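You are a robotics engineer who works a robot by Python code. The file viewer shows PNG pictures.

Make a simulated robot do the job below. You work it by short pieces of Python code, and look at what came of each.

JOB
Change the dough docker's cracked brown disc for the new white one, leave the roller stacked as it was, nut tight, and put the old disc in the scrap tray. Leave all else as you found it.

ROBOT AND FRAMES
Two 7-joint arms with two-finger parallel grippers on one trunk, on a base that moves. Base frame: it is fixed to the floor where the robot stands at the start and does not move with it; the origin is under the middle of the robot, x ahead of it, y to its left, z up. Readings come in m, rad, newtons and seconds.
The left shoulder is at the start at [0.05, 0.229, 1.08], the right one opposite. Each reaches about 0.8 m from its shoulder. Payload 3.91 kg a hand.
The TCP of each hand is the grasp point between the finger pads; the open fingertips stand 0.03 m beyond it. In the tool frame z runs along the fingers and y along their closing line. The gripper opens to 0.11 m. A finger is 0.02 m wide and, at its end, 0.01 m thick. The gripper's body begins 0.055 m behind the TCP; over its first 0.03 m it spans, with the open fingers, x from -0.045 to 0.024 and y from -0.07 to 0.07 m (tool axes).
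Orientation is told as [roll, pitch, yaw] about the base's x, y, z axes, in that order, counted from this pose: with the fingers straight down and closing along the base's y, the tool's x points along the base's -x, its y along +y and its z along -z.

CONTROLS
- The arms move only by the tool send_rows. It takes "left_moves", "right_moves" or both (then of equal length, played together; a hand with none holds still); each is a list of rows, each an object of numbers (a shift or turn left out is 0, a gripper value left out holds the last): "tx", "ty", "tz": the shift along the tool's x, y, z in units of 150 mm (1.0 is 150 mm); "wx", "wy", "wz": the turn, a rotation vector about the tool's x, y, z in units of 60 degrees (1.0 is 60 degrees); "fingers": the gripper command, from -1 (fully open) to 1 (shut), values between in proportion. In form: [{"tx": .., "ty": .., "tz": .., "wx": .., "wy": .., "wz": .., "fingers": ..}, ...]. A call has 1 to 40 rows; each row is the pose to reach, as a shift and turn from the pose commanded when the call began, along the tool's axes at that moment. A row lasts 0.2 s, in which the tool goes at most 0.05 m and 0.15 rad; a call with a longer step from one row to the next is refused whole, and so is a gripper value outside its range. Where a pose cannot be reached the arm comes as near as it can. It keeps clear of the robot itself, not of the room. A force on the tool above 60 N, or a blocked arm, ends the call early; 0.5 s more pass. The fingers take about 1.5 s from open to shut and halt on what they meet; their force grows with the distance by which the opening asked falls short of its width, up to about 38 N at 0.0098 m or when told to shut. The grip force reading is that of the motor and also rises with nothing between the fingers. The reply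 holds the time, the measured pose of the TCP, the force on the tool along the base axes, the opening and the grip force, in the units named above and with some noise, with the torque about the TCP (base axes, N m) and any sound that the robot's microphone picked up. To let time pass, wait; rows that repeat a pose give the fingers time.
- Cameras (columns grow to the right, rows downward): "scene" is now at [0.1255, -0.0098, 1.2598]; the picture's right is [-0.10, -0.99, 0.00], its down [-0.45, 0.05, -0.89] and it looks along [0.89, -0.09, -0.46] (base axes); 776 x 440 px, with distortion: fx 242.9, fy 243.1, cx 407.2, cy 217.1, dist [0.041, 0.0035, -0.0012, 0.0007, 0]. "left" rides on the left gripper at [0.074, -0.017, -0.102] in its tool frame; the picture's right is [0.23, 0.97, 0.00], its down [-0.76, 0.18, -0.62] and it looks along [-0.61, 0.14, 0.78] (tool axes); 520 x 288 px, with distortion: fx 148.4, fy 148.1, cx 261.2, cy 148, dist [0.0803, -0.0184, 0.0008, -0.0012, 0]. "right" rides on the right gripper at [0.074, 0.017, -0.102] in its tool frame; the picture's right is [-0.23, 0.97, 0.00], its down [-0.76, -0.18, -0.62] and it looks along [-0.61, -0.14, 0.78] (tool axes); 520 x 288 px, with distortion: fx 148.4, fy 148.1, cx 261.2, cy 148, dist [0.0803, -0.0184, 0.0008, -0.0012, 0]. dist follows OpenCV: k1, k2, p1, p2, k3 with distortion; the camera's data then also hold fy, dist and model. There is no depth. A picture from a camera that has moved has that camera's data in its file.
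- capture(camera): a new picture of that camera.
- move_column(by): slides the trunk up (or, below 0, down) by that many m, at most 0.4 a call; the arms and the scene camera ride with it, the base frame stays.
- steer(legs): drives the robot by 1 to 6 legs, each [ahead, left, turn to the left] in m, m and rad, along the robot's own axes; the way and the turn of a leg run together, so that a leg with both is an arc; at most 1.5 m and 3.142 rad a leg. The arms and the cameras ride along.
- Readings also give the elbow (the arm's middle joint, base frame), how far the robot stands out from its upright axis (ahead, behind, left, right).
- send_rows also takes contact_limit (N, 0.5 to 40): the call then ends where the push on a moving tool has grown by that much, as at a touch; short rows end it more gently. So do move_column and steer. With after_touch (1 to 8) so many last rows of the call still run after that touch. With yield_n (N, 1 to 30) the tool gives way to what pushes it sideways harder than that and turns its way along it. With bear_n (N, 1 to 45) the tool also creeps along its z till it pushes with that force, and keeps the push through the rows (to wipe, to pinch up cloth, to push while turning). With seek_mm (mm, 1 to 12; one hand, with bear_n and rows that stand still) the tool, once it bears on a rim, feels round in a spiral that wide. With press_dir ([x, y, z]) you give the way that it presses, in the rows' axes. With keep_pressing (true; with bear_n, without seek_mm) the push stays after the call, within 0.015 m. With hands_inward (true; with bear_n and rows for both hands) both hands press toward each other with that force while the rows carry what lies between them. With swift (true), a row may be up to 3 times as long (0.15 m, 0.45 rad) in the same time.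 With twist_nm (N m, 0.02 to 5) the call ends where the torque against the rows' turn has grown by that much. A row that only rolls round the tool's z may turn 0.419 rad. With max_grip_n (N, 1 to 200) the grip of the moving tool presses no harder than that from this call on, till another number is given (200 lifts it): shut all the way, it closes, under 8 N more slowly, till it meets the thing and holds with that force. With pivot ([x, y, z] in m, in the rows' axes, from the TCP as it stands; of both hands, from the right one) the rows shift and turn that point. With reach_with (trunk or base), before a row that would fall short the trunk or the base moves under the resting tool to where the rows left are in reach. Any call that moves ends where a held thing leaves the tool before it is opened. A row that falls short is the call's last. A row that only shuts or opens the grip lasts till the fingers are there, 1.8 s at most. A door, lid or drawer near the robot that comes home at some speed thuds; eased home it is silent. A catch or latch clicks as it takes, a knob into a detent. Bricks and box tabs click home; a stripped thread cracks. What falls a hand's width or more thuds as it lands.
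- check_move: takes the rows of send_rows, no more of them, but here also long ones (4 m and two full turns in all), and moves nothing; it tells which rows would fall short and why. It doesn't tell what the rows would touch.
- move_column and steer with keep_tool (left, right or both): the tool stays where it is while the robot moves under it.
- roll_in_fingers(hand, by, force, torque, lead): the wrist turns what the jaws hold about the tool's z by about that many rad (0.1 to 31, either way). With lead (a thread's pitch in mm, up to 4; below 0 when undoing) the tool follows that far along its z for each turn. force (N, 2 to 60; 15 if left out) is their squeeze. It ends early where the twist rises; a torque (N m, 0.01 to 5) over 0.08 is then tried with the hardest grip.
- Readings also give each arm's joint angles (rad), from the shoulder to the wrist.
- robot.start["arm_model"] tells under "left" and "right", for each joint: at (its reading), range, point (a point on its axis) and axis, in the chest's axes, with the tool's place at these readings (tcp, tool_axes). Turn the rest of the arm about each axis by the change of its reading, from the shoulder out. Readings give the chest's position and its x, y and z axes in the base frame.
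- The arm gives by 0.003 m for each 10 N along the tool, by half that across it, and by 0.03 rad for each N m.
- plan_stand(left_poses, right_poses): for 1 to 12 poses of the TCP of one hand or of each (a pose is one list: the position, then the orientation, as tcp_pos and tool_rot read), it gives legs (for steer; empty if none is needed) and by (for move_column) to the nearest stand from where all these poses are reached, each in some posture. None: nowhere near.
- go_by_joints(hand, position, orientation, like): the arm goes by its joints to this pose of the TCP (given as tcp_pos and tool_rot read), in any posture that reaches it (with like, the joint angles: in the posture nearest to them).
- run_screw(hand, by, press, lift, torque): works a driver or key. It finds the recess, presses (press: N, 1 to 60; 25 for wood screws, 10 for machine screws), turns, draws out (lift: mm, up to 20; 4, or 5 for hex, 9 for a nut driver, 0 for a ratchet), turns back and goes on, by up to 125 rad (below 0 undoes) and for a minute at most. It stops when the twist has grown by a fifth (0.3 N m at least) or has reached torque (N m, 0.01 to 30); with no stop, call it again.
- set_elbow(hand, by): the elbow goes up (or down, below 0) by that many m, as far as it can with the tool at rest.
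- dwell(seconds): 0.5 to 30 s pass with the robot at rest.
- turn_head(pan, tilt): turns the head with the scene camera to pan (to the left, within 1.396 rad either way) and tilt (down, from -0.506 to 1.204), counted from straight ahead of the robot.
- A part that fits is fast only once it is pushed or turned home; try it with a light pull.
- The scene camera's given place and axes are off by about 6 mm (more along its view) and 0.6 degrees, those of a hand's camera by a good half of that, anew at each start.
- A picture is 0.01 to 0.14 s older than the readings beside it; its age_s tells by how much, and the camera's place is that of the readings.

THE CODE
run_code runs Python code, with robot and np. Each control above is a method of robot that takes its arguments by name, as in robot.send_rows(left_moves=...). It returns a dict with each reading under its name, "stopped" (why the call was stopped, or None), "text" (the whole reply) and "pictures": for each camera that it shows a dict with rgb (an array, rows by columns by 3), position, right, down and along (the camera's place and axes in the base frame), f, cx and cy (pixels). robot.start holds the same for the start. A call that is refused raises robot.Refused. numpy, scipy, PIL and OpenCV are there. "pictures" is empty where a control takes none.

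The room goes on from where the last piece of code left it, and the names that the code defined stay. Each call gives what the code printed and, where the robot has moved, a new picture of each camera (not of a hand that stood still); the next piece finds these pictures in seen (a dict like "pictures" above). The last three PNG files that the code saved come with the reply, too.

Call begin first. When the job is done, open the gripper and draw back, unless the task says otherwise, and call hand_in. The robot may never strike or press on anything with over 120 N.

Request:
begin()

```text
The code runs in /workdir/runs/start0.
time: 0.0
left_tcp_pos: [0.4672, 0.1708, 1.1156]
left_tool_rot: [0.001, 0.0, 0.001]
left_contact_force: [-0.6, 0.4, 0.2]
left_ft_torque: [-0.03, -0.01, 0.02]
left_gripper_width: 0.1101
left_finger_force: 0.0
left_joint angles: [1.911, 0.585, -1.333, 1.473, -1.304, 2.011, -2.157]
left_elbow: [0.3034, 0.3854, 1.1757]
right_tcp_pos: [0.535, -0.2138, 1.1149]
right_tool_rot: [0.001, 0.001, -0.002]
right_contact_force: [-0.2, 0.3, 0.2]
right_ft_torque: [0.0, -0.01, -0.03]
right_gripper_width: 0.1099
right_finger_force: 0.0
right_joint angles: [1.906, 0.531, -1.382, 1.148, -1.438, 2.011, -2.464]
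right_elbow: [0.3131, -0.3688, 1.1753]
trunk travel left (down, up): [-0.3, 0.203]
robot x, y, heading: [-0.0009, 0.0005, 0.005]
stands out: [0.582, 0.295, 0.453, 0.436]
chest position: [-0.0002, -0.0008, 1.0799]
chest axes: [[1.0, 0.0, 0.0], [0.0, 1.0, 0.0], [0.0, 0.0, 1.0]]
head pan, tilt: [-0.101, 0.473]
at 0 s; pictures: scene, right, left
```

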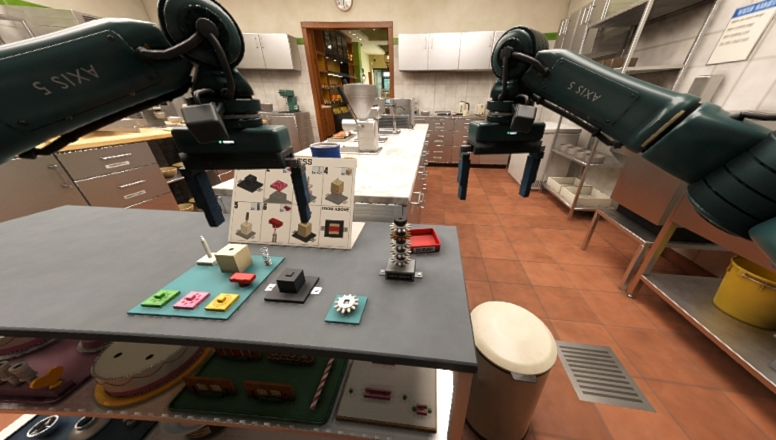

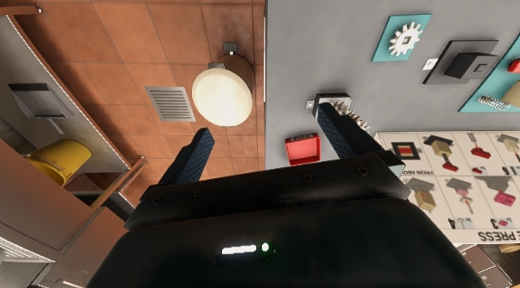

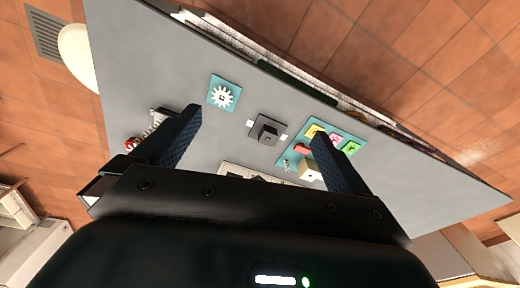

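```python
from PIL import Image
import cv2
print(robot.start.keys())
P=robot.start['pictures']
for k,v in P.items():
    print(k,{a:(b if a!='rgb' else b.shape) for a,b in v.items()})
def crop(p,box,s,name):
    im=Image.fromarray(p['rgb']).crop(box)
    im=im.resize((int(im.width*s),int(im.height*s)),Image.LANCZOS); im.save(name)
crop(P['scene'],(310,190,470,340),6,'a.png')
crop(P['scene'],(110,140,370,330),4,'b.png')
print(robot.start['arm_model'])
```

```text
dict_keys(['stopped', 'text', 'time', 'left_tcp_pos', 'left_tool_rot', 'left_contact_force', 'left_ft_torque', 'left_gripper_width', 'left_finger_force', 'left_joint angles', 'left_elbow', 'right_tcp_pos', 'right_tool_rot', 'right_contact_force', 'right_ft_torque', 'right_gripper_width', 'right_finger_force', 'right_joint angles', 'right_elbow', 'trunk travel left (down, up)', 'robot x, y, heading', 'stands out', 'chest position', 'chest axes', 'head pan, tilt', 'pictures', 'arm_model'])
scene {'position': array([ 0.1255, -0.0098,  1.2598]), 'right': array([-0.1012, -0.9949,  0.    ]), 'down': array([-0.4537,  0.0461, -0.89  ]), 'along': array([ 0.8854, -0.09  , -0.456 ]), 'f': 242.9, 'cx': 407.2, 'cy': 217.1, 'fy': 243.1, 'dist': array([ 0.041 ,  0.0035, -0.0012,  0.0007,  0.    ]), 'model': 'radial', 'age_s': 0.104, 'rgb': (440, 776, 3)}
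right {'position': array([ 0.4591, -0.1972,  1.2157]), 'right': array([2.299e-01, 9.733e-01, 2.000e-04]), 'down': array([ 0.7611, -0.1799,  0.6231]), 'along': array([ 0.6065, -0.1431, -0.7821]), 'f': 148.4, 'cx': 261.2, 'cy': 148.0, 'fy': 148.1, 'dist': array([ 0.0803, -0.0184,  0.0008, -0.0012,  0.    ]), 'model': 'radial', 'age_s': 0.08, 'rgb': (288, 520, 3)}
left {'position': array([0.3931, 0.1529, 1.2186]), 'right': array([-0.2275,  0.9738, -0.0022]), 'down': array([0.76  , 0.179 , 0.6247]), 'along': array([ 0.6088,  0.1405, -0.7808]), 'f': 148.4, 'cx': 261.2, 'cy': 148.0, 'fy': 148.1, 'dist': array([ 0.0803, -0.0184,  0.0008, -0.0012,  0.    ]), 'model': 'radial', 'age_s': 0.102, 'rgb': (288, 520, 3)}
{'left': {'at': [1.91131, 0.58503, -1.33413, 1.47376, -1.30411, 2.00992, -2.15775], 'range': [[-1.15192, 2.96706], [-0.40143, 2.56563], [-2.56563, 2.56563], [0.03491, 2.51327], [-2.86234, 2.86234], [-2.00713, 2.00713], [-3.00197, 3.00197]], 'point': [[0.05, 0.1646, 0.0], [0.05, 0.229, 0.0], [0.1231, 0.2804, 0.0259], [0.3022, 0.384, 0.0943], [0.3652, 0.3243, 0.1399], [0.4676, 0.1706, 0.2267], [0.4675, 0.1706, 0.1717]], 'axis': [[0.0, -1.0, 0.0], [-0.3339, 0.0, 0.9426], [-0.7858, -0.5522, -0.2784], [0.4467, -0.1954, -0.8731], [-0.5019, 0.7531, -0.4253], [0.8322, 0.5545, -0.0003], [0.0001, 0.0003, 1.0]], 'slides': [False, False, False, False, False, False, False], 'tcp': [0.4675, 0.1706, 0.0367], 'tool_axes': [[-1.0, -0.0008, 0.0001], [-0.0008, 1.0, -0.0003], [-0.0001, -0.0003, -1.0]]}, 'right': {'at': [1.90555, 0.52971, -1.38265, 1.14895, -1.4385, 2.00992, -2.46371], 'range': [[-1.15192, 2.96706], [-0.40143, 2.56563], [-2.56563, 2.56563], [0.03491, 2.51327], [-2.86234, 2.86234], [-2.00713, 2.00713], [-3.00197, 3.00197]], 'point': [[0.05, -0.1646, 0.0], [0.05, -0.229, 0.0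], [0.1258, -0.276, 0.0264], [0.3108, -0.3687, 0.0947], [0.3901, -0.3305, 0.138], [0.534, -0.2149, 0.2249], [0.534, -0.2149, 0.1699]], 'axis': [[0.0, -1.0, 0.0], [0.3285, 0.0, -0.9445], [0.815, -0.5053, 0.2835], [-0.412, -0.1613, 0.8968], [0.7054, 0.5665, 0.426], [-0.6261, 0.7797, -0.0002], [0.0008, 0.0004, -1.0]], 'slides': [False, False, False, False, False, False, False], 'tcp': [0.5341, -0.2148, 0.0349], 'tool_axes': [[-1.0, 0.0013, -0.0008], [0.0013, 1.0, 0.0004], [0.0008, 0.0004, -1.0]]}}
at 0 s; pictures: a.png, b.png
```

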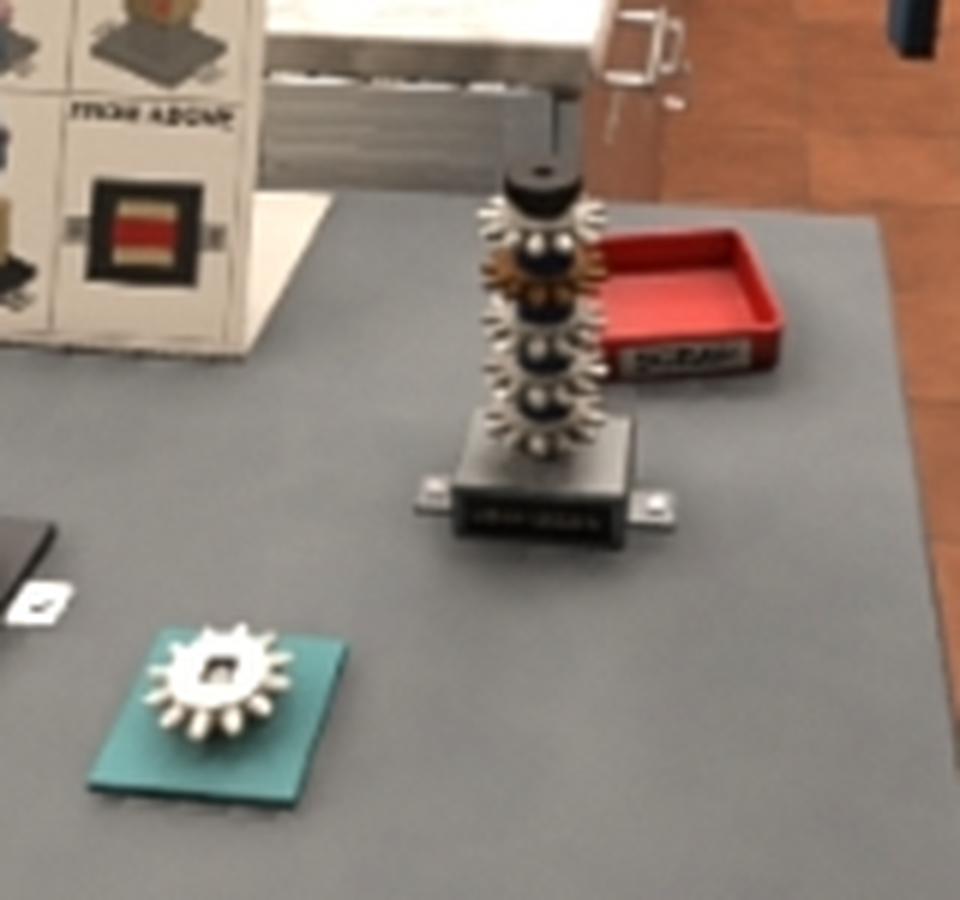

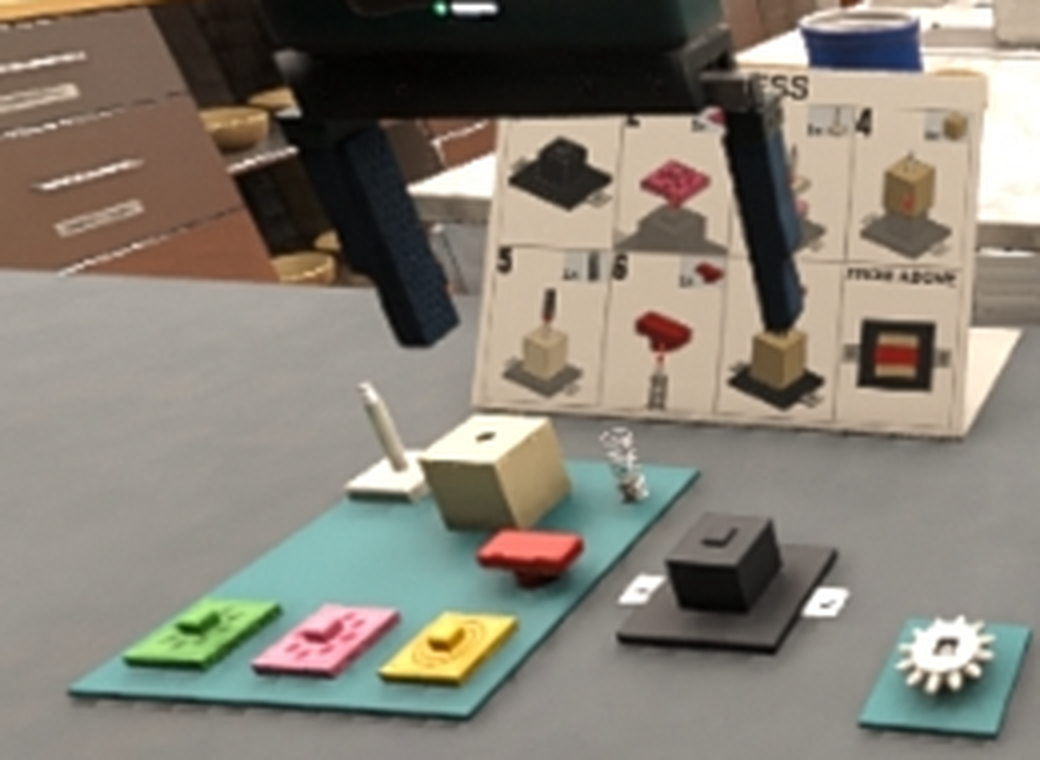

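```python
from scipy.spatial.transform import Rotation as Rot
R0=np.diag([-1.,1,-1])
def rpy2R(r): return Rot.from_euler('xyz',r).as_matrix()@R0
def R2rpy(R): return Rot.from_matrix(R@R0.T).as_euler('xyz')
def Kd(p): return np.array([[p['f'],0,p['cx']],[0,p['fy'],p['cy']],[0,0,1.]]),np.array(p['dist'],float)
def camR(p): return np.array([p['right'],p['down'],p['along']]).T
def ray(p,u,v):
    K,d=Kd(p)
    x=cv2.undistortPointsIter(np.array([[[u,v]]],float),K,d,None,None,(3,100,1e-9))[0,0]
    r=camR(p)@np.array([x[0],x[1],1]); return np.array(p['position']),r/np.linalg.norm(r)
def onz(p,u,v,z):
    o,r=ray(p,u,v); return o+r*(z-o[2])/r[2]
def proj(p,X):
    K,d=Kd(p); X=np.atleast_2d(np.array(X,float))
    c=(X-p['position'])@camR(p)
    uv,_=cv2.projectPoints(c,np.zeros(3),np.zeros(3),K,d); return uv[:,0,:].squeeze()
def tri(obs):
    A=np.zeros((3,3));b=np.zeros(3);rs=[]
    for p,u,v in obs:
        o,r=ray(p,u,v);M=np.eye(3)-np.outer(r,r);A+=M;b+=M@o;rs.append((o,M))
    X=np.linalg.solve(A,b); return X,[round(float(np.linalg.norm(M@(X-o))),4) for o,M in rs]
S0=dict(P)
print('disc',tri([(P['scene'],346.5,301.5),(P['right'],405,39),(P['left'],223,96)]))
print('mat corner',tri([(P['scene'],325,321),(P['right'],431,14),(P['left'],242,86)]))
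print('mat corner',tri([(P['scene'],359.5,323.5),(P['right'],388,14),(P['left'],213,73)]))
print('tray',tri([(P['scene'],439.5,243.5),(P['right'],285,139)]))
for n,uv in dict(tabNR=(476,367),tabFR=(457,226),base1=(385.5,279),base2=(414,281),tray=(420,242)).items(): print(n,onz(P['scene'],*uv,0.86))
```

```text
disc (array([0.5543122 , 0.08639287, 0.82254163]), [0.0034, 0.0027, 0.001])
mat corner (array([0.52427394, 0.13183248, 0.80338118]), [0.0024, 0.002, 0.0025])
mat corner (array([0.50834807, 0.05501941, 0.80162663]), [0.0029, 0.0039, 0.0016])
tray (array([ 0.73615268, -0.17919517,  0.84387791]), [0.0088, 0.0088])
tabNR [ 0.35927962 -0.14576616  0.86      ]
tabFR [ 0.81950848 -0.24863163  0.86      ]
base1 [ 0.58211036 -0.00367708  0.86      ]
base2 [ 0.56825088 -0.07105975  0.86      ]
tray [ 0.73462512 -0.11040264  0.86      ]
at 0 s; pictures: none, as the robot has not moved
```

```python
for n,uv in dict(tabNR=(476,367),tabFR=(457,226),tabN=(0,335),base1=(385.5,279),base2=(414,281),tray=(439,252),board=(350.5,249)).items(): print(n,onz(P['scene'],*uv,0.80))
o,r=ray(P['scene'],400.5,218.5)
for x in (0.66,0.68,0.70): print(o+r*(x-o[0])/r[0])
last=robot.start
def upd(r):
    global last
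    last=r; return r
def pose(h,r=None):
    r=r or last
    return np.array(r[h+'_tcp_pos']),rpy2R(r[h+'_tool_rot'])
def mkrow(p0,Rc,p,R,f=None):
    t=Rc.T@(np.array(p)-p0)/0.15
    w=Rot.from_matrix(Rc.T@R).as_rotvec()/(np.pi/3)
    d=dict(tx=t[0],ty=t[1],tz=t[2],wx=w[0],wy=w[1],wz=w[2])
    d={k:float(v) for k,v in d.items()}
    if f is not None: d['fingers']=float(f)
    return d
def path_rows(h,p,R=None,step=0.035,astep=0.12,f=None,hold=0):
    p0,Rc=pose(h)
    if R is None: R=Rc
    p=np.array(p,float)
    rv=Rot.from_matrix(Rc.T@R).as_rotvec()
    n=int(max(1,np.ceil(np.linalg.norm(p-p0)/step),np.ceil(np.linalg.norm(rv)/astep)))
    rows=[mkrow(p0,Rc,p0+(p-p0)*i/n,Rc@Rot.from_rotvec(rv*i/n).as_matrix(),f) for i in range(1,n+1)]
    return rows+[rows[-1]]*hold
def st(h,r=None):
    r=r or last
    print(h,'t',r['time'],'pos',r[h+'_tcp_pos'],'rot',r[h+'_tool_rot'],'F',r[h+'_contact_force'],'T',r[h+'_ft_torque'],'w',r[h+'_gripper_width'],'ff',r[h+'_finger_force'],'stop',r['stopped'])
def go(h,p,R=None,step=0.035,astep=0.12,f=None,hold=0,quiet=False,**kw):
    rows=path_rows(h,p,R,step,astep,f,hold)
    r=upd(robot.send_rows(**{h+'_moves':rows},**kw))
    if not quiet: st(h)
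    return r
def w2f(w): return 1-2*w/0.11
print(robot.plan_stand(right_poses=[[0.68,-0.05,1.03,0,0,0],[0.68,-0.05,0.9,0,0,0],[0.555,0.086,0.83,0,0,0],[0.78,-0.14,0.86,0,0,0]]))
print(robot.check_move(right_moves=path_rows('right',[0.64,-0.07,1.03],rpy2R([0,0,0])))['text'])
```

```text
tabNR [ 0.39436411 -0.16617128  0.8       ]
tabFR [ 0.92366182 -0.2844743   0.8       ]
tabN [0.58250214 0.76532839 0.8       ]
base1 [ 0.65063617 -0.00275819  0.8       ]
base2 [ 0.63469673 -0.08025331  0.8       ]
tray [ 0.76135803 -0.17794713  0.8       ]
board [0.8076874  0.10887994 0.8       ]
[ 0.66       -0.04739619  0.98148233]
[ 0.68       -0.04880297  0.9710682 ]
[ 0.7        -0.05020975  0.96065407]
{'stopped': None, 'text': 'legs: [[0.15, 0.15, 0.0], [0.0, 0.0, 0.524]]\nby: 0.0', 'legs': [[0.15, 0.15, 0.0], [0.0, 0.0, 0.524]], 'by': 0.0, 'pictures': {}}
right hand would fall short: row 6 (row 6: joint 4 at its end (1 is at the shoulder); short by 0.023 m and 0.0 rad; the last pose is in reach with the trunk moved by 0.1 m; with reach_with the robot looks for a place from which the rows are in reach)
at 0 s; pictures: scene
```

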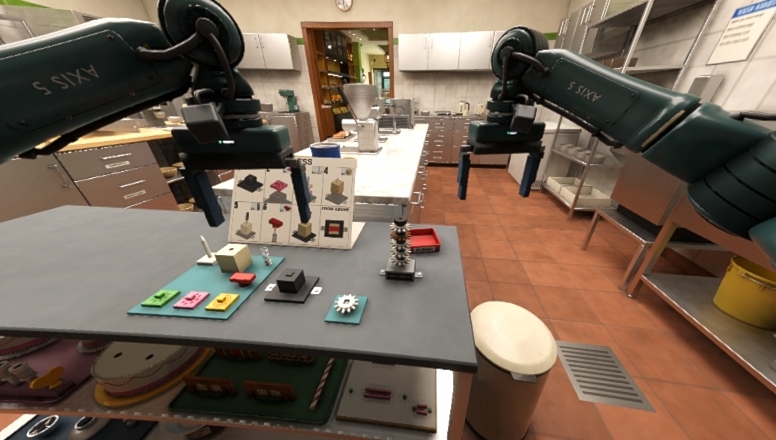

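```python
r=upd(robot.turn_head(pan=0.0,tilt=1.2))
print(r['text'])
```

```text
time: 1.5
left_tcp_pos: [0.4672, 0.1707, 1.1156]
left_tool_rot: [0.001, 0.0, 0.001]
left_contact_force: [0.2, -0.2, 0.1]
left_ft_torque: [0.01, 0.01, 0.01]
left_gripper_width: 0.1101
left_finger_force: 0.1
left_joint angles: [1.911, 0.585, -1.333, 1.473, -1.304, 2.011, -2.157]
left_elbow: [0.3034, 0.3854, 1.1757]
right_tcp_pos: [0.535, -0.2138, 1.1149]
right_tool_rot: [0.001, 0.001, -0.002]
right_contact_force: [-0.6, -0.8, 1.2]
right_ft_torque: [0.0, 0.04, -0.04]
right_gripper_width: 0.1099
right_finger_force: 0.1
right_joint angles: [1.906, 0.531, -1.382, 1.148, -1.438, 2.011, -2.464]
right_elbow: [0.3131, -0.3688, 1.1753]
trunk travel left (down, up): [-0.3, 0.203]
robot x, y, heading: [-0.0009, 0.0005, 0.005]
stands out: [0.582, 0.295, 0.453, 0.436]
chest position: [-0.0002, -0.0008, 1.0799]
chest axes: [[1.0, 0.0, 0.0], [0.0, 1.0, 0.0], [0.0, 0.0, 1.0]]
head pan, tilt: [0.0, 1.201]
at 1 s; pictures: scene
```

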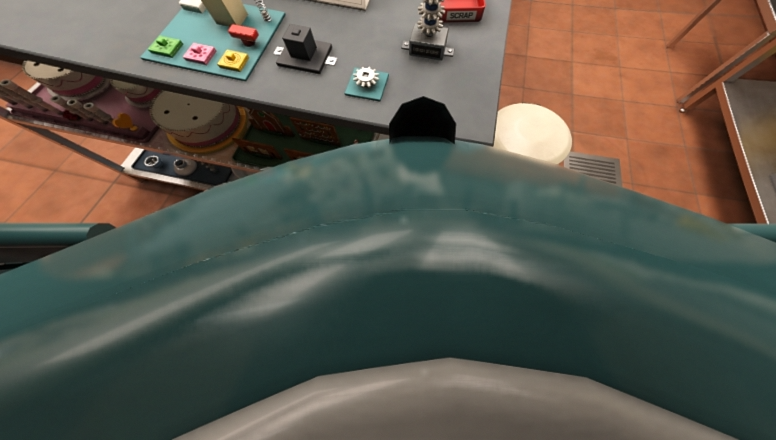

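```python
r=upd(robot.turn_head(pan=-0.1,tilt=0.6))
for yaw in (1.2,-1.2):
    print(robot.check_move(right_moves=path_rows('right',[0.42,-0.26,1.08],rpy2R([0,0,yaw])))['text'])
```

```text
right hand would fall short: row 7, 8, 9, 10, 11 (row 7: joint 6, 7 at its end (1 is at the shoulder); short by 0.003 m and 0.035 rad; another posture of the arm reaches the last pose; with reach_with the robot looks for a place from which the rows are in reach)
every row is in reach
at 3 s; pictures: scene
```

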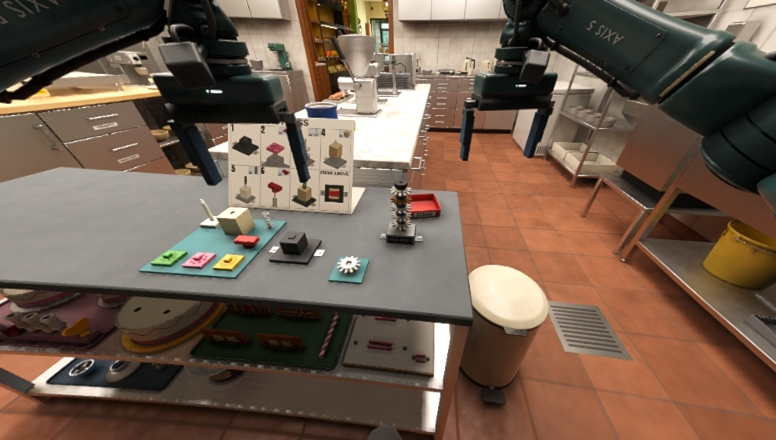

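```python
go('right',[0.40,-0.22,1.08],rpy2R([0,0,-1.5]))
p=last['pictures']['right']; crop(p,(0,0,520,288),2.5,'a.png')
```

```text
right t 5.8 pos [0.3993, -0.2208, 1.0802] rot [0.004, -0.004, -1.503] F [-0.6, -0.3, 0.0] T [-0.01, -0.01, 0.0] w 0.1099 ff 0.0 stop None
Traceback (most recent call last):
  File "code6", line 3, in <module>
    p=last['pictures']['right']; crop(p,(0,0,520,288),2.5,'a.png')
      ~~~~~~~~~~~~~~~~^^^^^^^^^
KeyError: 'right'
at 6 s; pictures: scene, right
```

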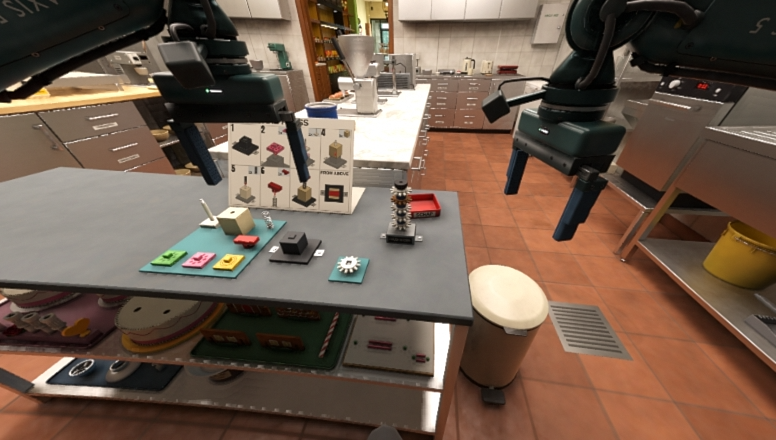

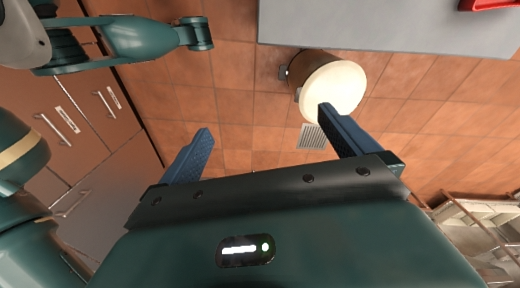

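```python
def cap(c):
    return robot.capture(camera=c)['pictures'][c]
p1=cap('right'); crop(p1,(0,0,300,150),4,'a.png')
go('right',[0.38,-0.06,1.10],rpy2R([0,0,-1.5]))
p2=cap('right'); crop(p2,(0,0,520,288),2.5,'b.png')
print(last['stands out'])
```

```text
right t 7.2 pos [0.3799, -0.0592, 1.102] rot [-0.005, -0.001, -1.5] F [-0.3, -0.8, -0.1] T [0.04, -0.02, 0.01] w 0.1099 ff 0.1 stop None
[0.515, 0.295, 0.453, 0.399]
at 7 s; pictures: scene, right, a.png, b.png
```

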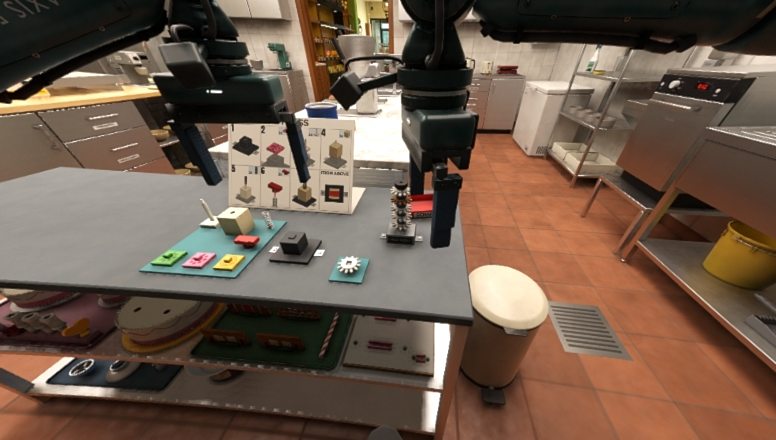

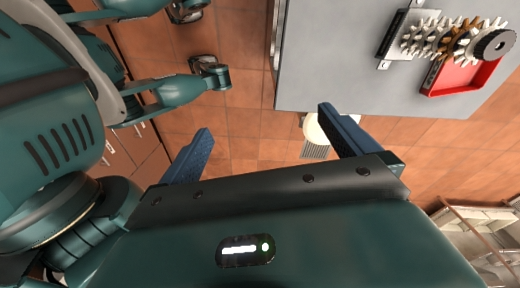

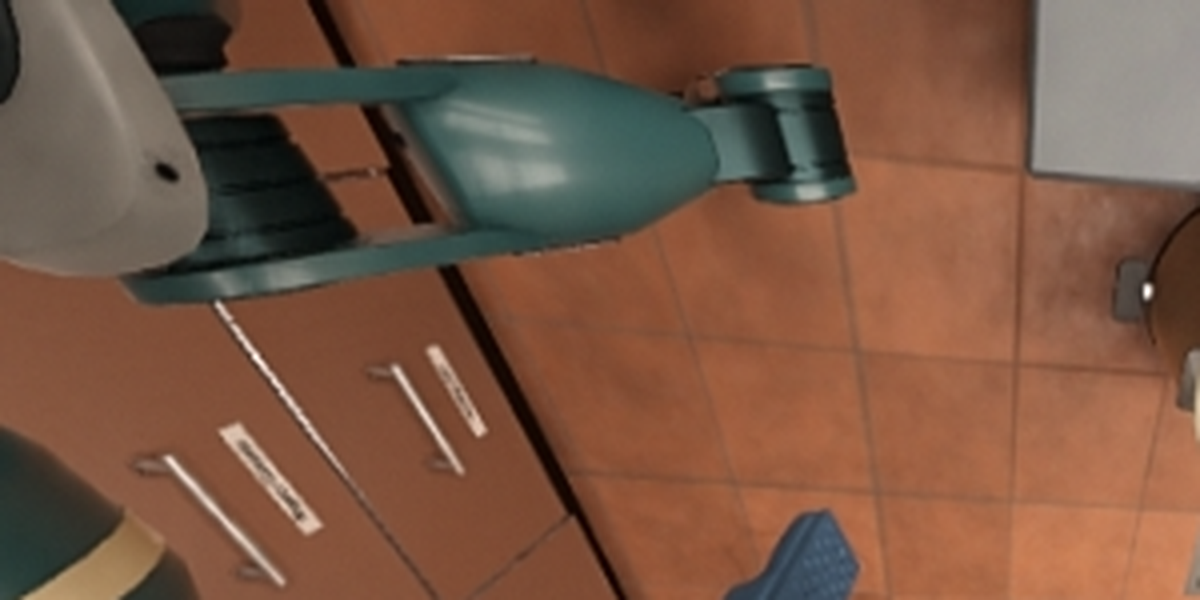

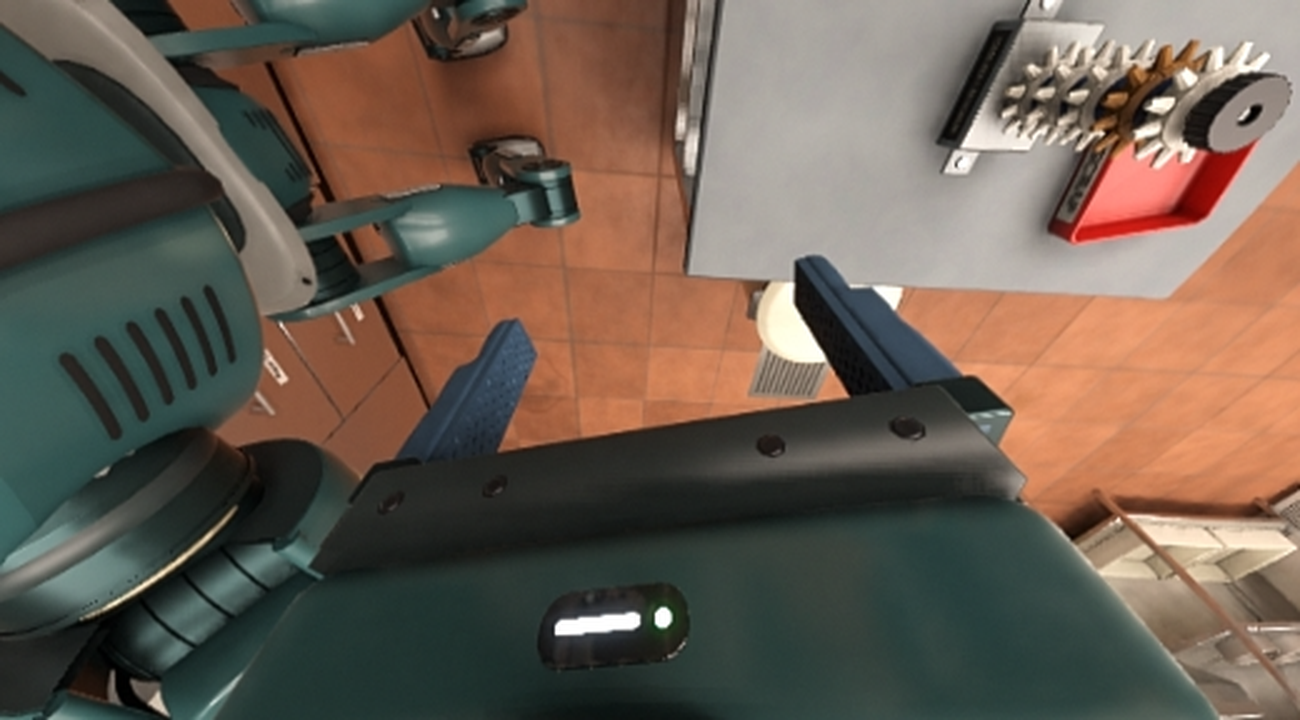

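```python
print('knee',tri([(p1,213.5,47),(p2,231.5,87.5)]),tri([(p1,207.5,17),(p2,228.5,65.5)]))
print('corner',tri([(p1,257.5,43.5),(p2,274.5,110)]))
print('foot',onz(p2,217,56,0.03))
print(onz(p2,274.5,110,0.8),onz(p2,286,0,0.8),onz(p2,467,118.5,0.8))
print('nut',tri([(p2,499.5,45.5),(P['scene'],400.5,218.5)]))
```

```text
knee (array([ 0.21221278, -0.18679456,  0.43843224]), [0.0036, 0.0036]) (array([ 0.21877594, -0.09876104,  0.41132726]), [0.0022, 0.0022])
corner (array([ 0.40097123, -0.17581398,  0.78632869]), [0.0013, 0.0013])
foot [ 0.07341739 -0.09112839  0.03      ]
[ 0.39946765 -0.16970399  0.8       ] [0.44161879 0.04162419 0.8       ] [ 0.92215397 -0.28466102  0.8       ]
nut (array([ 0.65666638, -0.04830648,  0.98402079]), [0.0014, 0.0014])
at 7 s; pictures: none, as the robot has not moved
```

```python
go('right',[0.40,-0.20,1.10],rpy2R([0,0,-0.2]))
r=upd(robot.move_column(by=0.07)); print(r['stopped'])
r=upd(robot.steer(legs=[[0.13,0.11,0]])); print(r['text'])
r=upd(robot.turn_head(pan=-0.3,tilt=0.68))
```

```text
right t 9.9 pos [0.3996, -0.2, 1.0965] rot [0.007, 0.004, -0.192] F [-0.3, 0.1, -0.1] T [0.0, -0.05, 0.02] w 0.1099 ff 0.1 stop None
None
time: 13.2
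left_tcp_pos: [0.5947, 0.2805, 1.1866]
left_tool_rot: [0.001, 0.0, 0.002]
left_contact_force: [0.4, 0.1, -0.7]
left_ft_torque: [0.0, 0.02, -0.02]
left_gripper_width: 0.1101
left_finger_force: 0.1
left_joint angles: [1.911, 0.585, -1.333, 1.473, -1.304, 2.011, -2.157]
left_elbow: [0.426, 0.4949, 1.2444]
right_tcp_pos: [0.527, -0.0913, 1.1665]
right_tool_rot: [0.005, 0.0, -0.193]
right_contact_force: [0.0, 0.6, 0.7]
right_ft_torque: [-0.03, 0.01, 0.02]
right_gripper_width: 0.1099
right_finger_force: 0.1
right_joint angles: [2.112, 0.824, -1.578, 1.817, -1.105, 1.843, -1.888]
right_elbow: [0.3656, -0.3359, 1.2656]
trunk travel left (down, up): [-0.37, 0.133]
robot x, y, heading: [0.1249, 0.1094, 0.003]
stands out: [0.515, 0.295, 0.453, 0.504]
chest position: [0.1274, 0.1096, 1.1504]
chest axes: [[1.0, 0.0001, -0.0003], [-0.0001, 1.0, -0.0002], [0.0003, 0.0002, 1.0]]
head pan, tilt: [-0.099, 0.602]
at 14 s; pictures: scene, right, left
```

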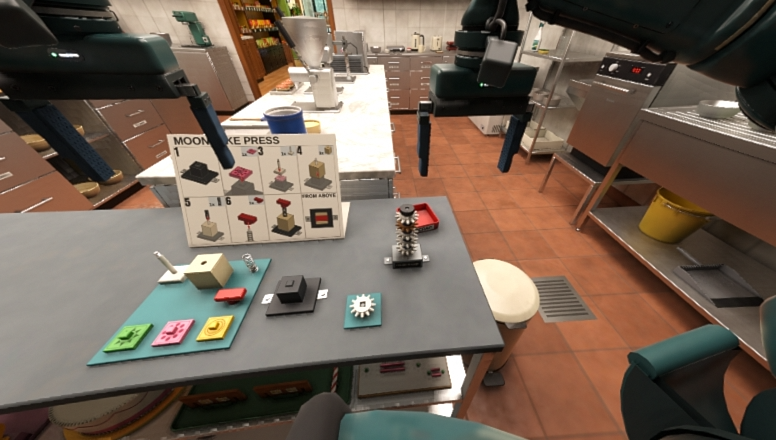

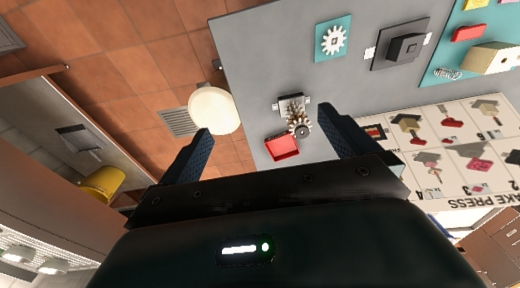

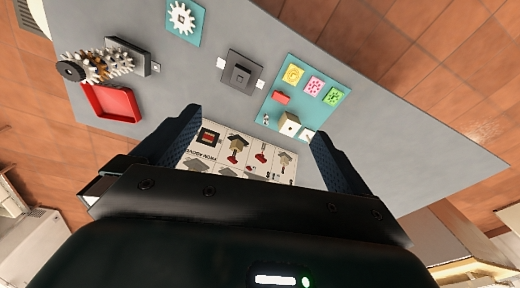

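```python
Y0=-0.2
go('right',[0.64,-0.05,1.07],rpy2R([0,0,Y0]),hold=1)
a1=cap('right'); print(last['right_joint angles'],last['chest position'])
crop(a1,(180,20,360,170),6,'a.png')
s1=cap('scene'); crop(s1,(330,180,460,340),6,'b.png')
```

```text
right t 15.9 pos [0.6377, -0.052, 1.069] rot [0.001, -0.002, -0.203] F [0.4, 0.4, -0.3] T [0.0, -0.02, -0.01] w 0.1099 ff 0.1 stop None
[1.881, 0.578, -1.689, 1.478, -1.318, 1.646, -2.042] [0.1272, 0.1096, 1.1504]
at 16 s; pictures: scene, right, a.png, b.png
```

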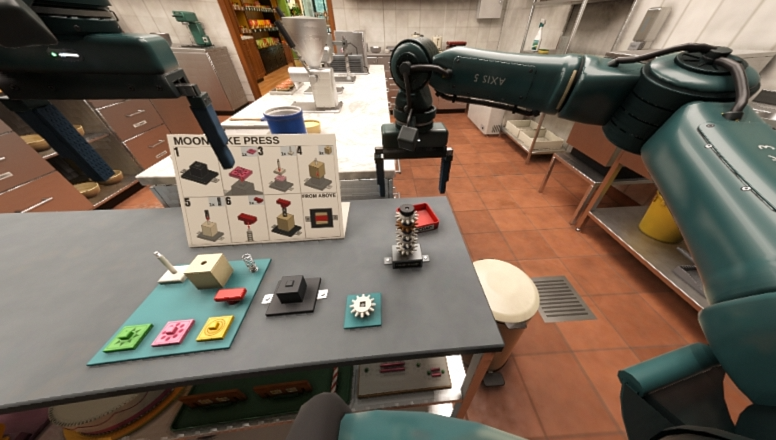

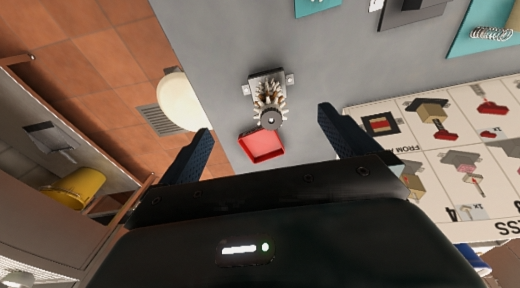

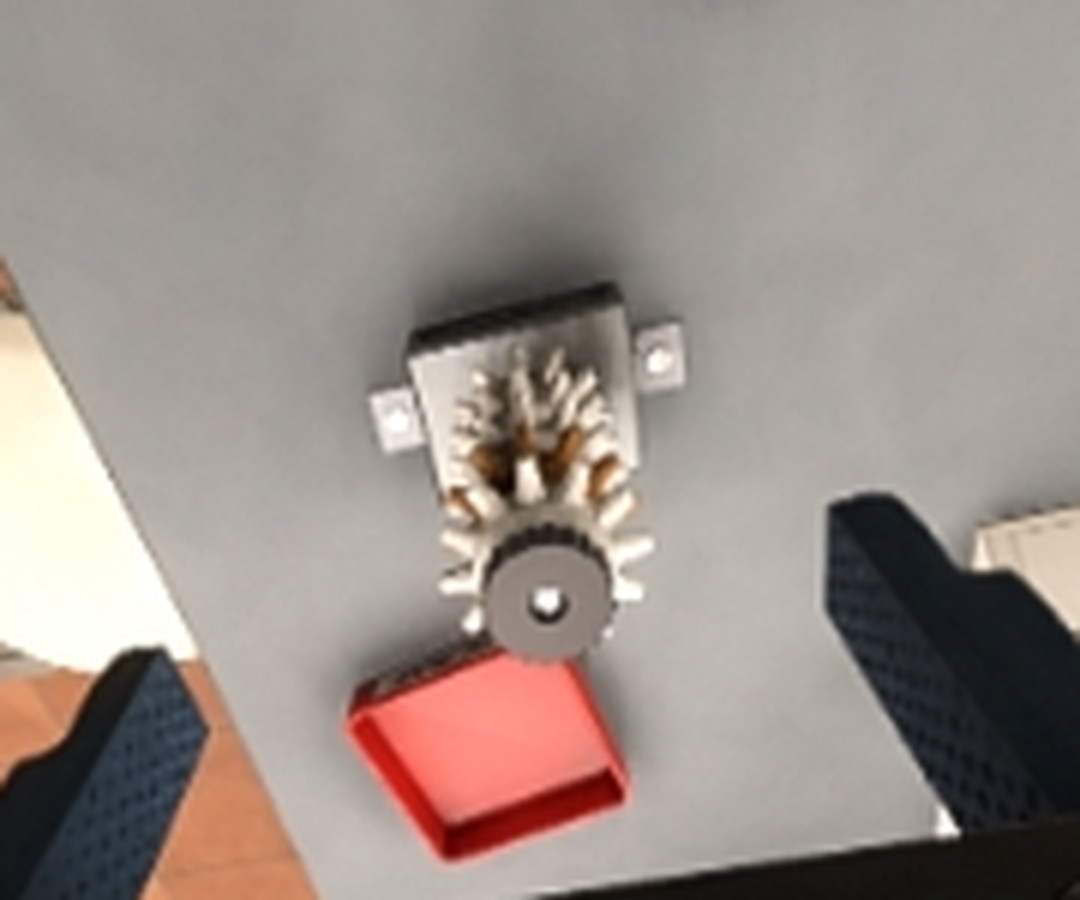

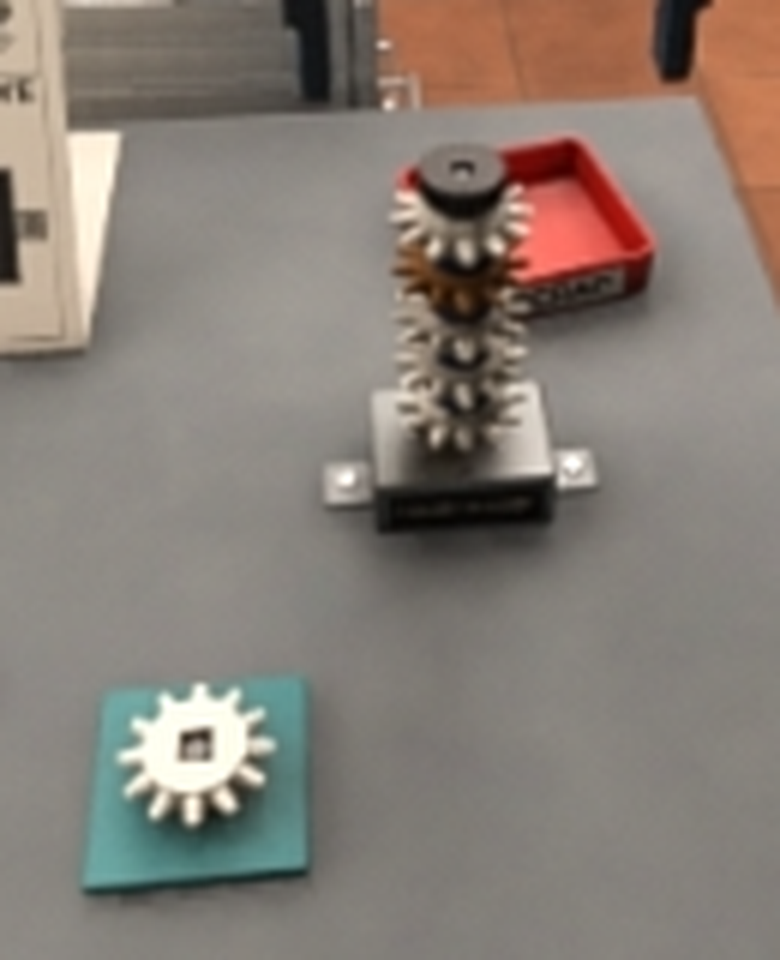

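```python
go('right',[0.62,-0.10,1.10],rpy2R([0,0,Y0]))
RL=rpy2R([-0.7,0,0])
print(robot.check_move(left_moves=path_rows('left',[0.684,0.085,0.92],RL))['text'])
go('left',[0.66,0.17,1.05],RL,f=1)
go('left',[0.68,0.10,0.94],RL,step=0.025,hold=1)
l1=cap('left'); crop(l1,(0,0,220,160),6,'a.png')
```

```text
right t 16.7 pos [0.6202, -0.0987, 1.1009] rot [0.004, 0.006, -0.195] F [-0.6, -0.5, -0.6] T [0.03, 0.0, 0.02] w 0.1099 ff 0.1 stop None
every row is in reach
left t 18.4 pos [0.6606, 0.1687, 1.0498] rot [-0.705, 0.003, -0.004] F [0.0, 0.1, 0.9] T [0.0, -0.02, 0.0] w 0.0 ff 29.8 stop None
left t 20.3 pos [0.6793, 0.1005, 0.9396] rot [-0.697, -0.005, 0.003] F [-0.3, -0.4, -0.2] T [0.03, -0.01, -0.01] w 0.0 ff 29.8 stop None
at 20 s; pictures: scene, right, left, a.png
```

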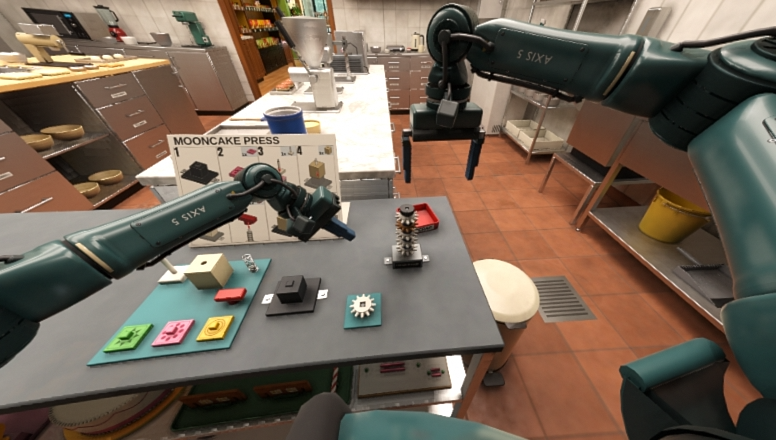

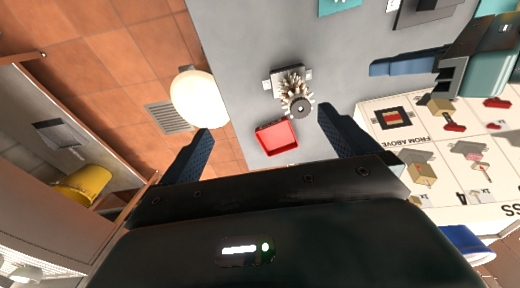

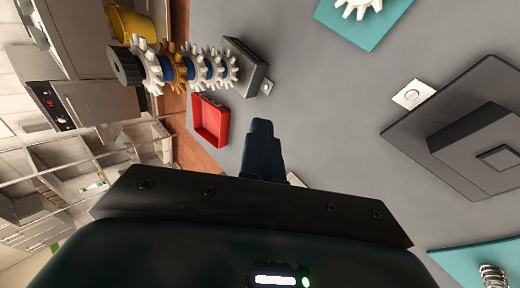

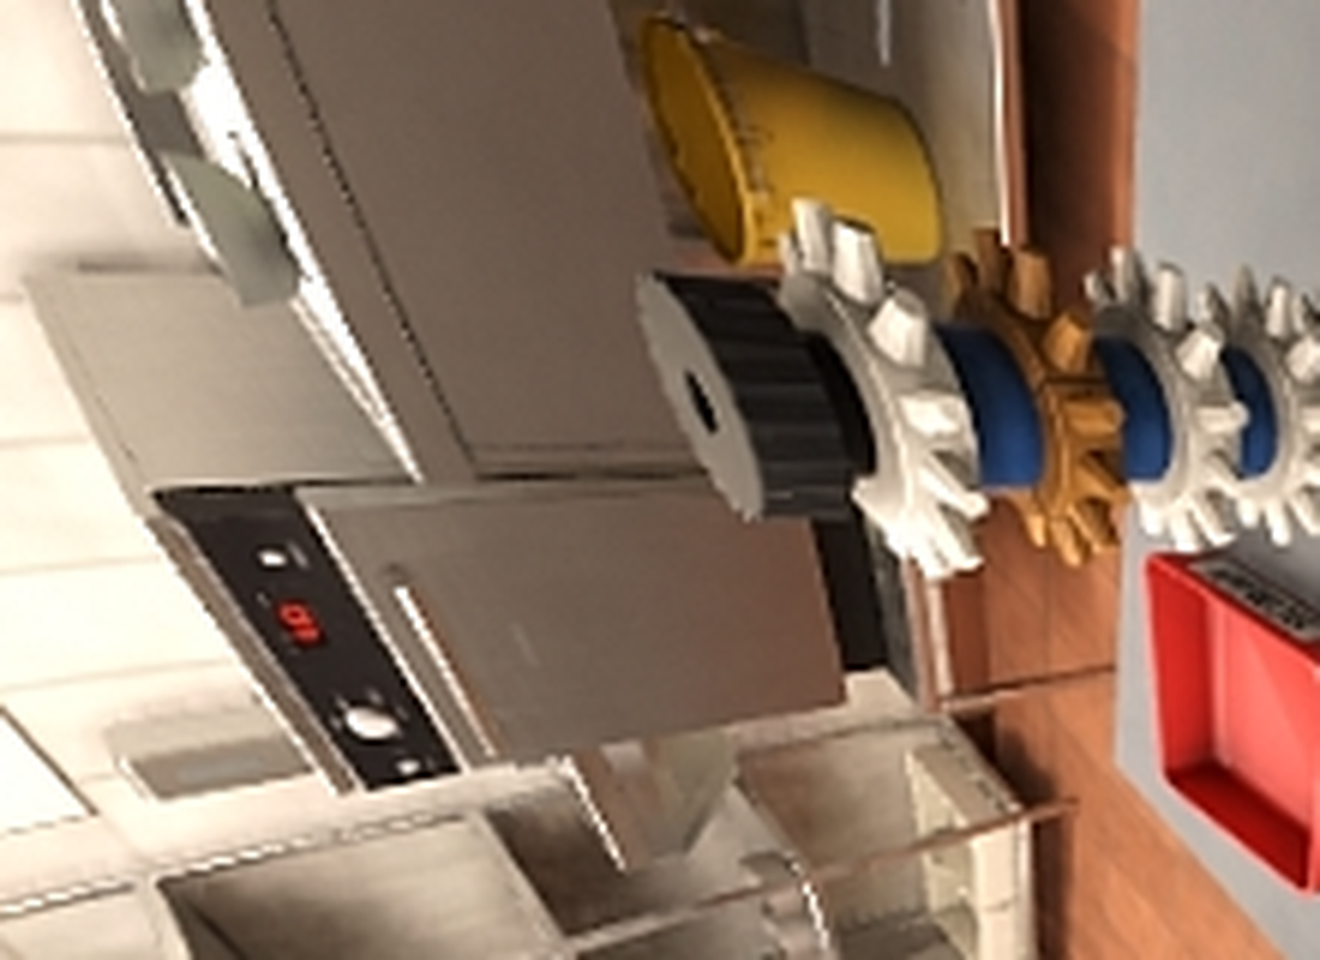

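```python
from PIL import ImageDraw
def warp(p,O,ex,ey,xr,yr,res):
    xs=np.arange(xr[0],xr[1],res); ys=np.arange(yr[1],yr[0],-res)
    X,Y=np.meshgrid(xs,ys)
    W=np.array(O)[None,None]+X[...,None]*np.array(ex)+Y[...,None]*np.array(ey)
    c=(W-p['position'])@camR(p)
    x=c[...,0]/c[...,2]; y=c[...,1]/c[...,2]; r2=x*x+y*y
    k1,k2,q1,q2,k3=p['dist']; rad=1+k1*r2+k2*r2**2+k3*r2**3
    xd=x*rad+2*q1*x*y+q2*(r2+2*x*x); yd=y*rad+q1*(r2+2*y*y)+2*q2*x*y
    u=(p['f']*xd+p['cx']).astype(np.float32); v=(p['fy']*yd+p['cy']).astype(np.float32)
    u[(c[...,2]<=0)|(r2>4.5)]=-10
    return cv2.remap(np.ascontiguousarray(p['rgb']),u,v,cv2.INTER_CUBIC)
def side(p,C,zr,name=None,hw=0.05,res=0.0002,gam=1.0):
    d=np.array(C[:2])-p['position'][:2]; d/=np.linalg.norm(d)
    ex=np.array([d[1],-d[0],0])
    a=warp(p,[C[0],C[1],0],ex,[0,0,1],(-hw,hw),zr,res)
    a=(255*(a/255.)**gam).astype(np.uint8)
    im=Image.fromarray(a); D=ImageDraw.Draw(im)
    for z in np.arange(np.ceil(zr[0]*200)/200,zr[1],0.005):
        y=(zr[1]-z)/res; big=abs(z*100-round(z*100))<1e-6
        D.line([(0,y),(25 if big else 12,y)],fill=(0,255,0)); D.line([(im.width-(25 if big else 12),y),(im.width,y)],fill=(0,255,0))
        if big: D.text((27,y-5),'%.2f'%z,fill=(0,255,0))
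    for x in np.arange(-hw,hw,0.01):
        u=(x+hw)/res; l=40 if abs(x)<1e-6 else 15
        D.line([(u,0),(u,l)],fill=(0,255,0)); D.line([(u,im.height-l),(u,im.height)],fill=(0,255,0))
    if name: im.save(name)
    return im
def top(p,C,name=None,hw=0.045,res=0.00015,gam=1.0,yaw=0,circ=()):
    # picture up = +x, picture right = -y (turned by yaw)
    c,s=np.cos(yaw),np.sin(yaw)
    a=warp(p,C,[s,-c,0],[c,s,0],(-hw,hw),(-hw,hw),res)
    a=(255*(a/255.)**gam).astype(np.uint8)
    im=Image.fromarray(a); D=ImageDraw.Draw(im); m=hw/res
    for k in np.arange(-int(hw*100),int(hw*100)+1)*0.01:
        u=m+k/res; l=40 if abs(k)<1e-6 else 12
        for q in ([(u,0),(u,l)],[(u,2*m-l),(u,2*m)],[(0,u),(l,u)],[(2*m-l,u),(2*m,u)]): D.line(q,fill=(0,255,0))
    D.line([(m-6,m),(m+6,m)],fill=(255,0,0)); D.line([(m,m-6),(m,m+6)],fill=(255,0,0))
    for r_ in circ:
        for t in np.arange(0,360,10): D.arc([m-r_/res,m-r_/res,m+r_/res,m+r_/res],t,t+3,fill=(255,0,255))
    if name: im.save(name)
    return im
def cat(ims,name):
    W=sum(i.width for i in ims);H=max(i.height for i in ims);o=Image.new('RGB',(W,H));x=0
    for i in ims: o.paste(i,(x,0));x+=i.width
    o.save(name)
a2=cap('right')
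print(tri([(a1,180+548/6-0.5,20+600/6-0.5),(l1,701/6-0.5,401/6-0.5)]))
go('left',[0.68,0.045,0.89],RL,step=0.02,hold=1)
l2=cap('left')
C=np.array([0.657,-0.048,0.984])
cat([side(l1,C,(0.79,1.01),gam=0.8),side(l2,C,(0.79,1.01),gam=0.8)],'a.png')
```

```text
(array([ 0.66587929, -0.04711957,  0.98236648]), [0.0022, 0.0022])
left t 21.7 pos [0.6807, 0.0451, 0.8897] rot [-0.697, -0.003, 0.002] F [-0.1, -1.3, 0.0] T [0.0, -0.02, -0.02] w 0.0 ff 29.1 stop None
at 22 s; pictures: scene, left, a.png
```

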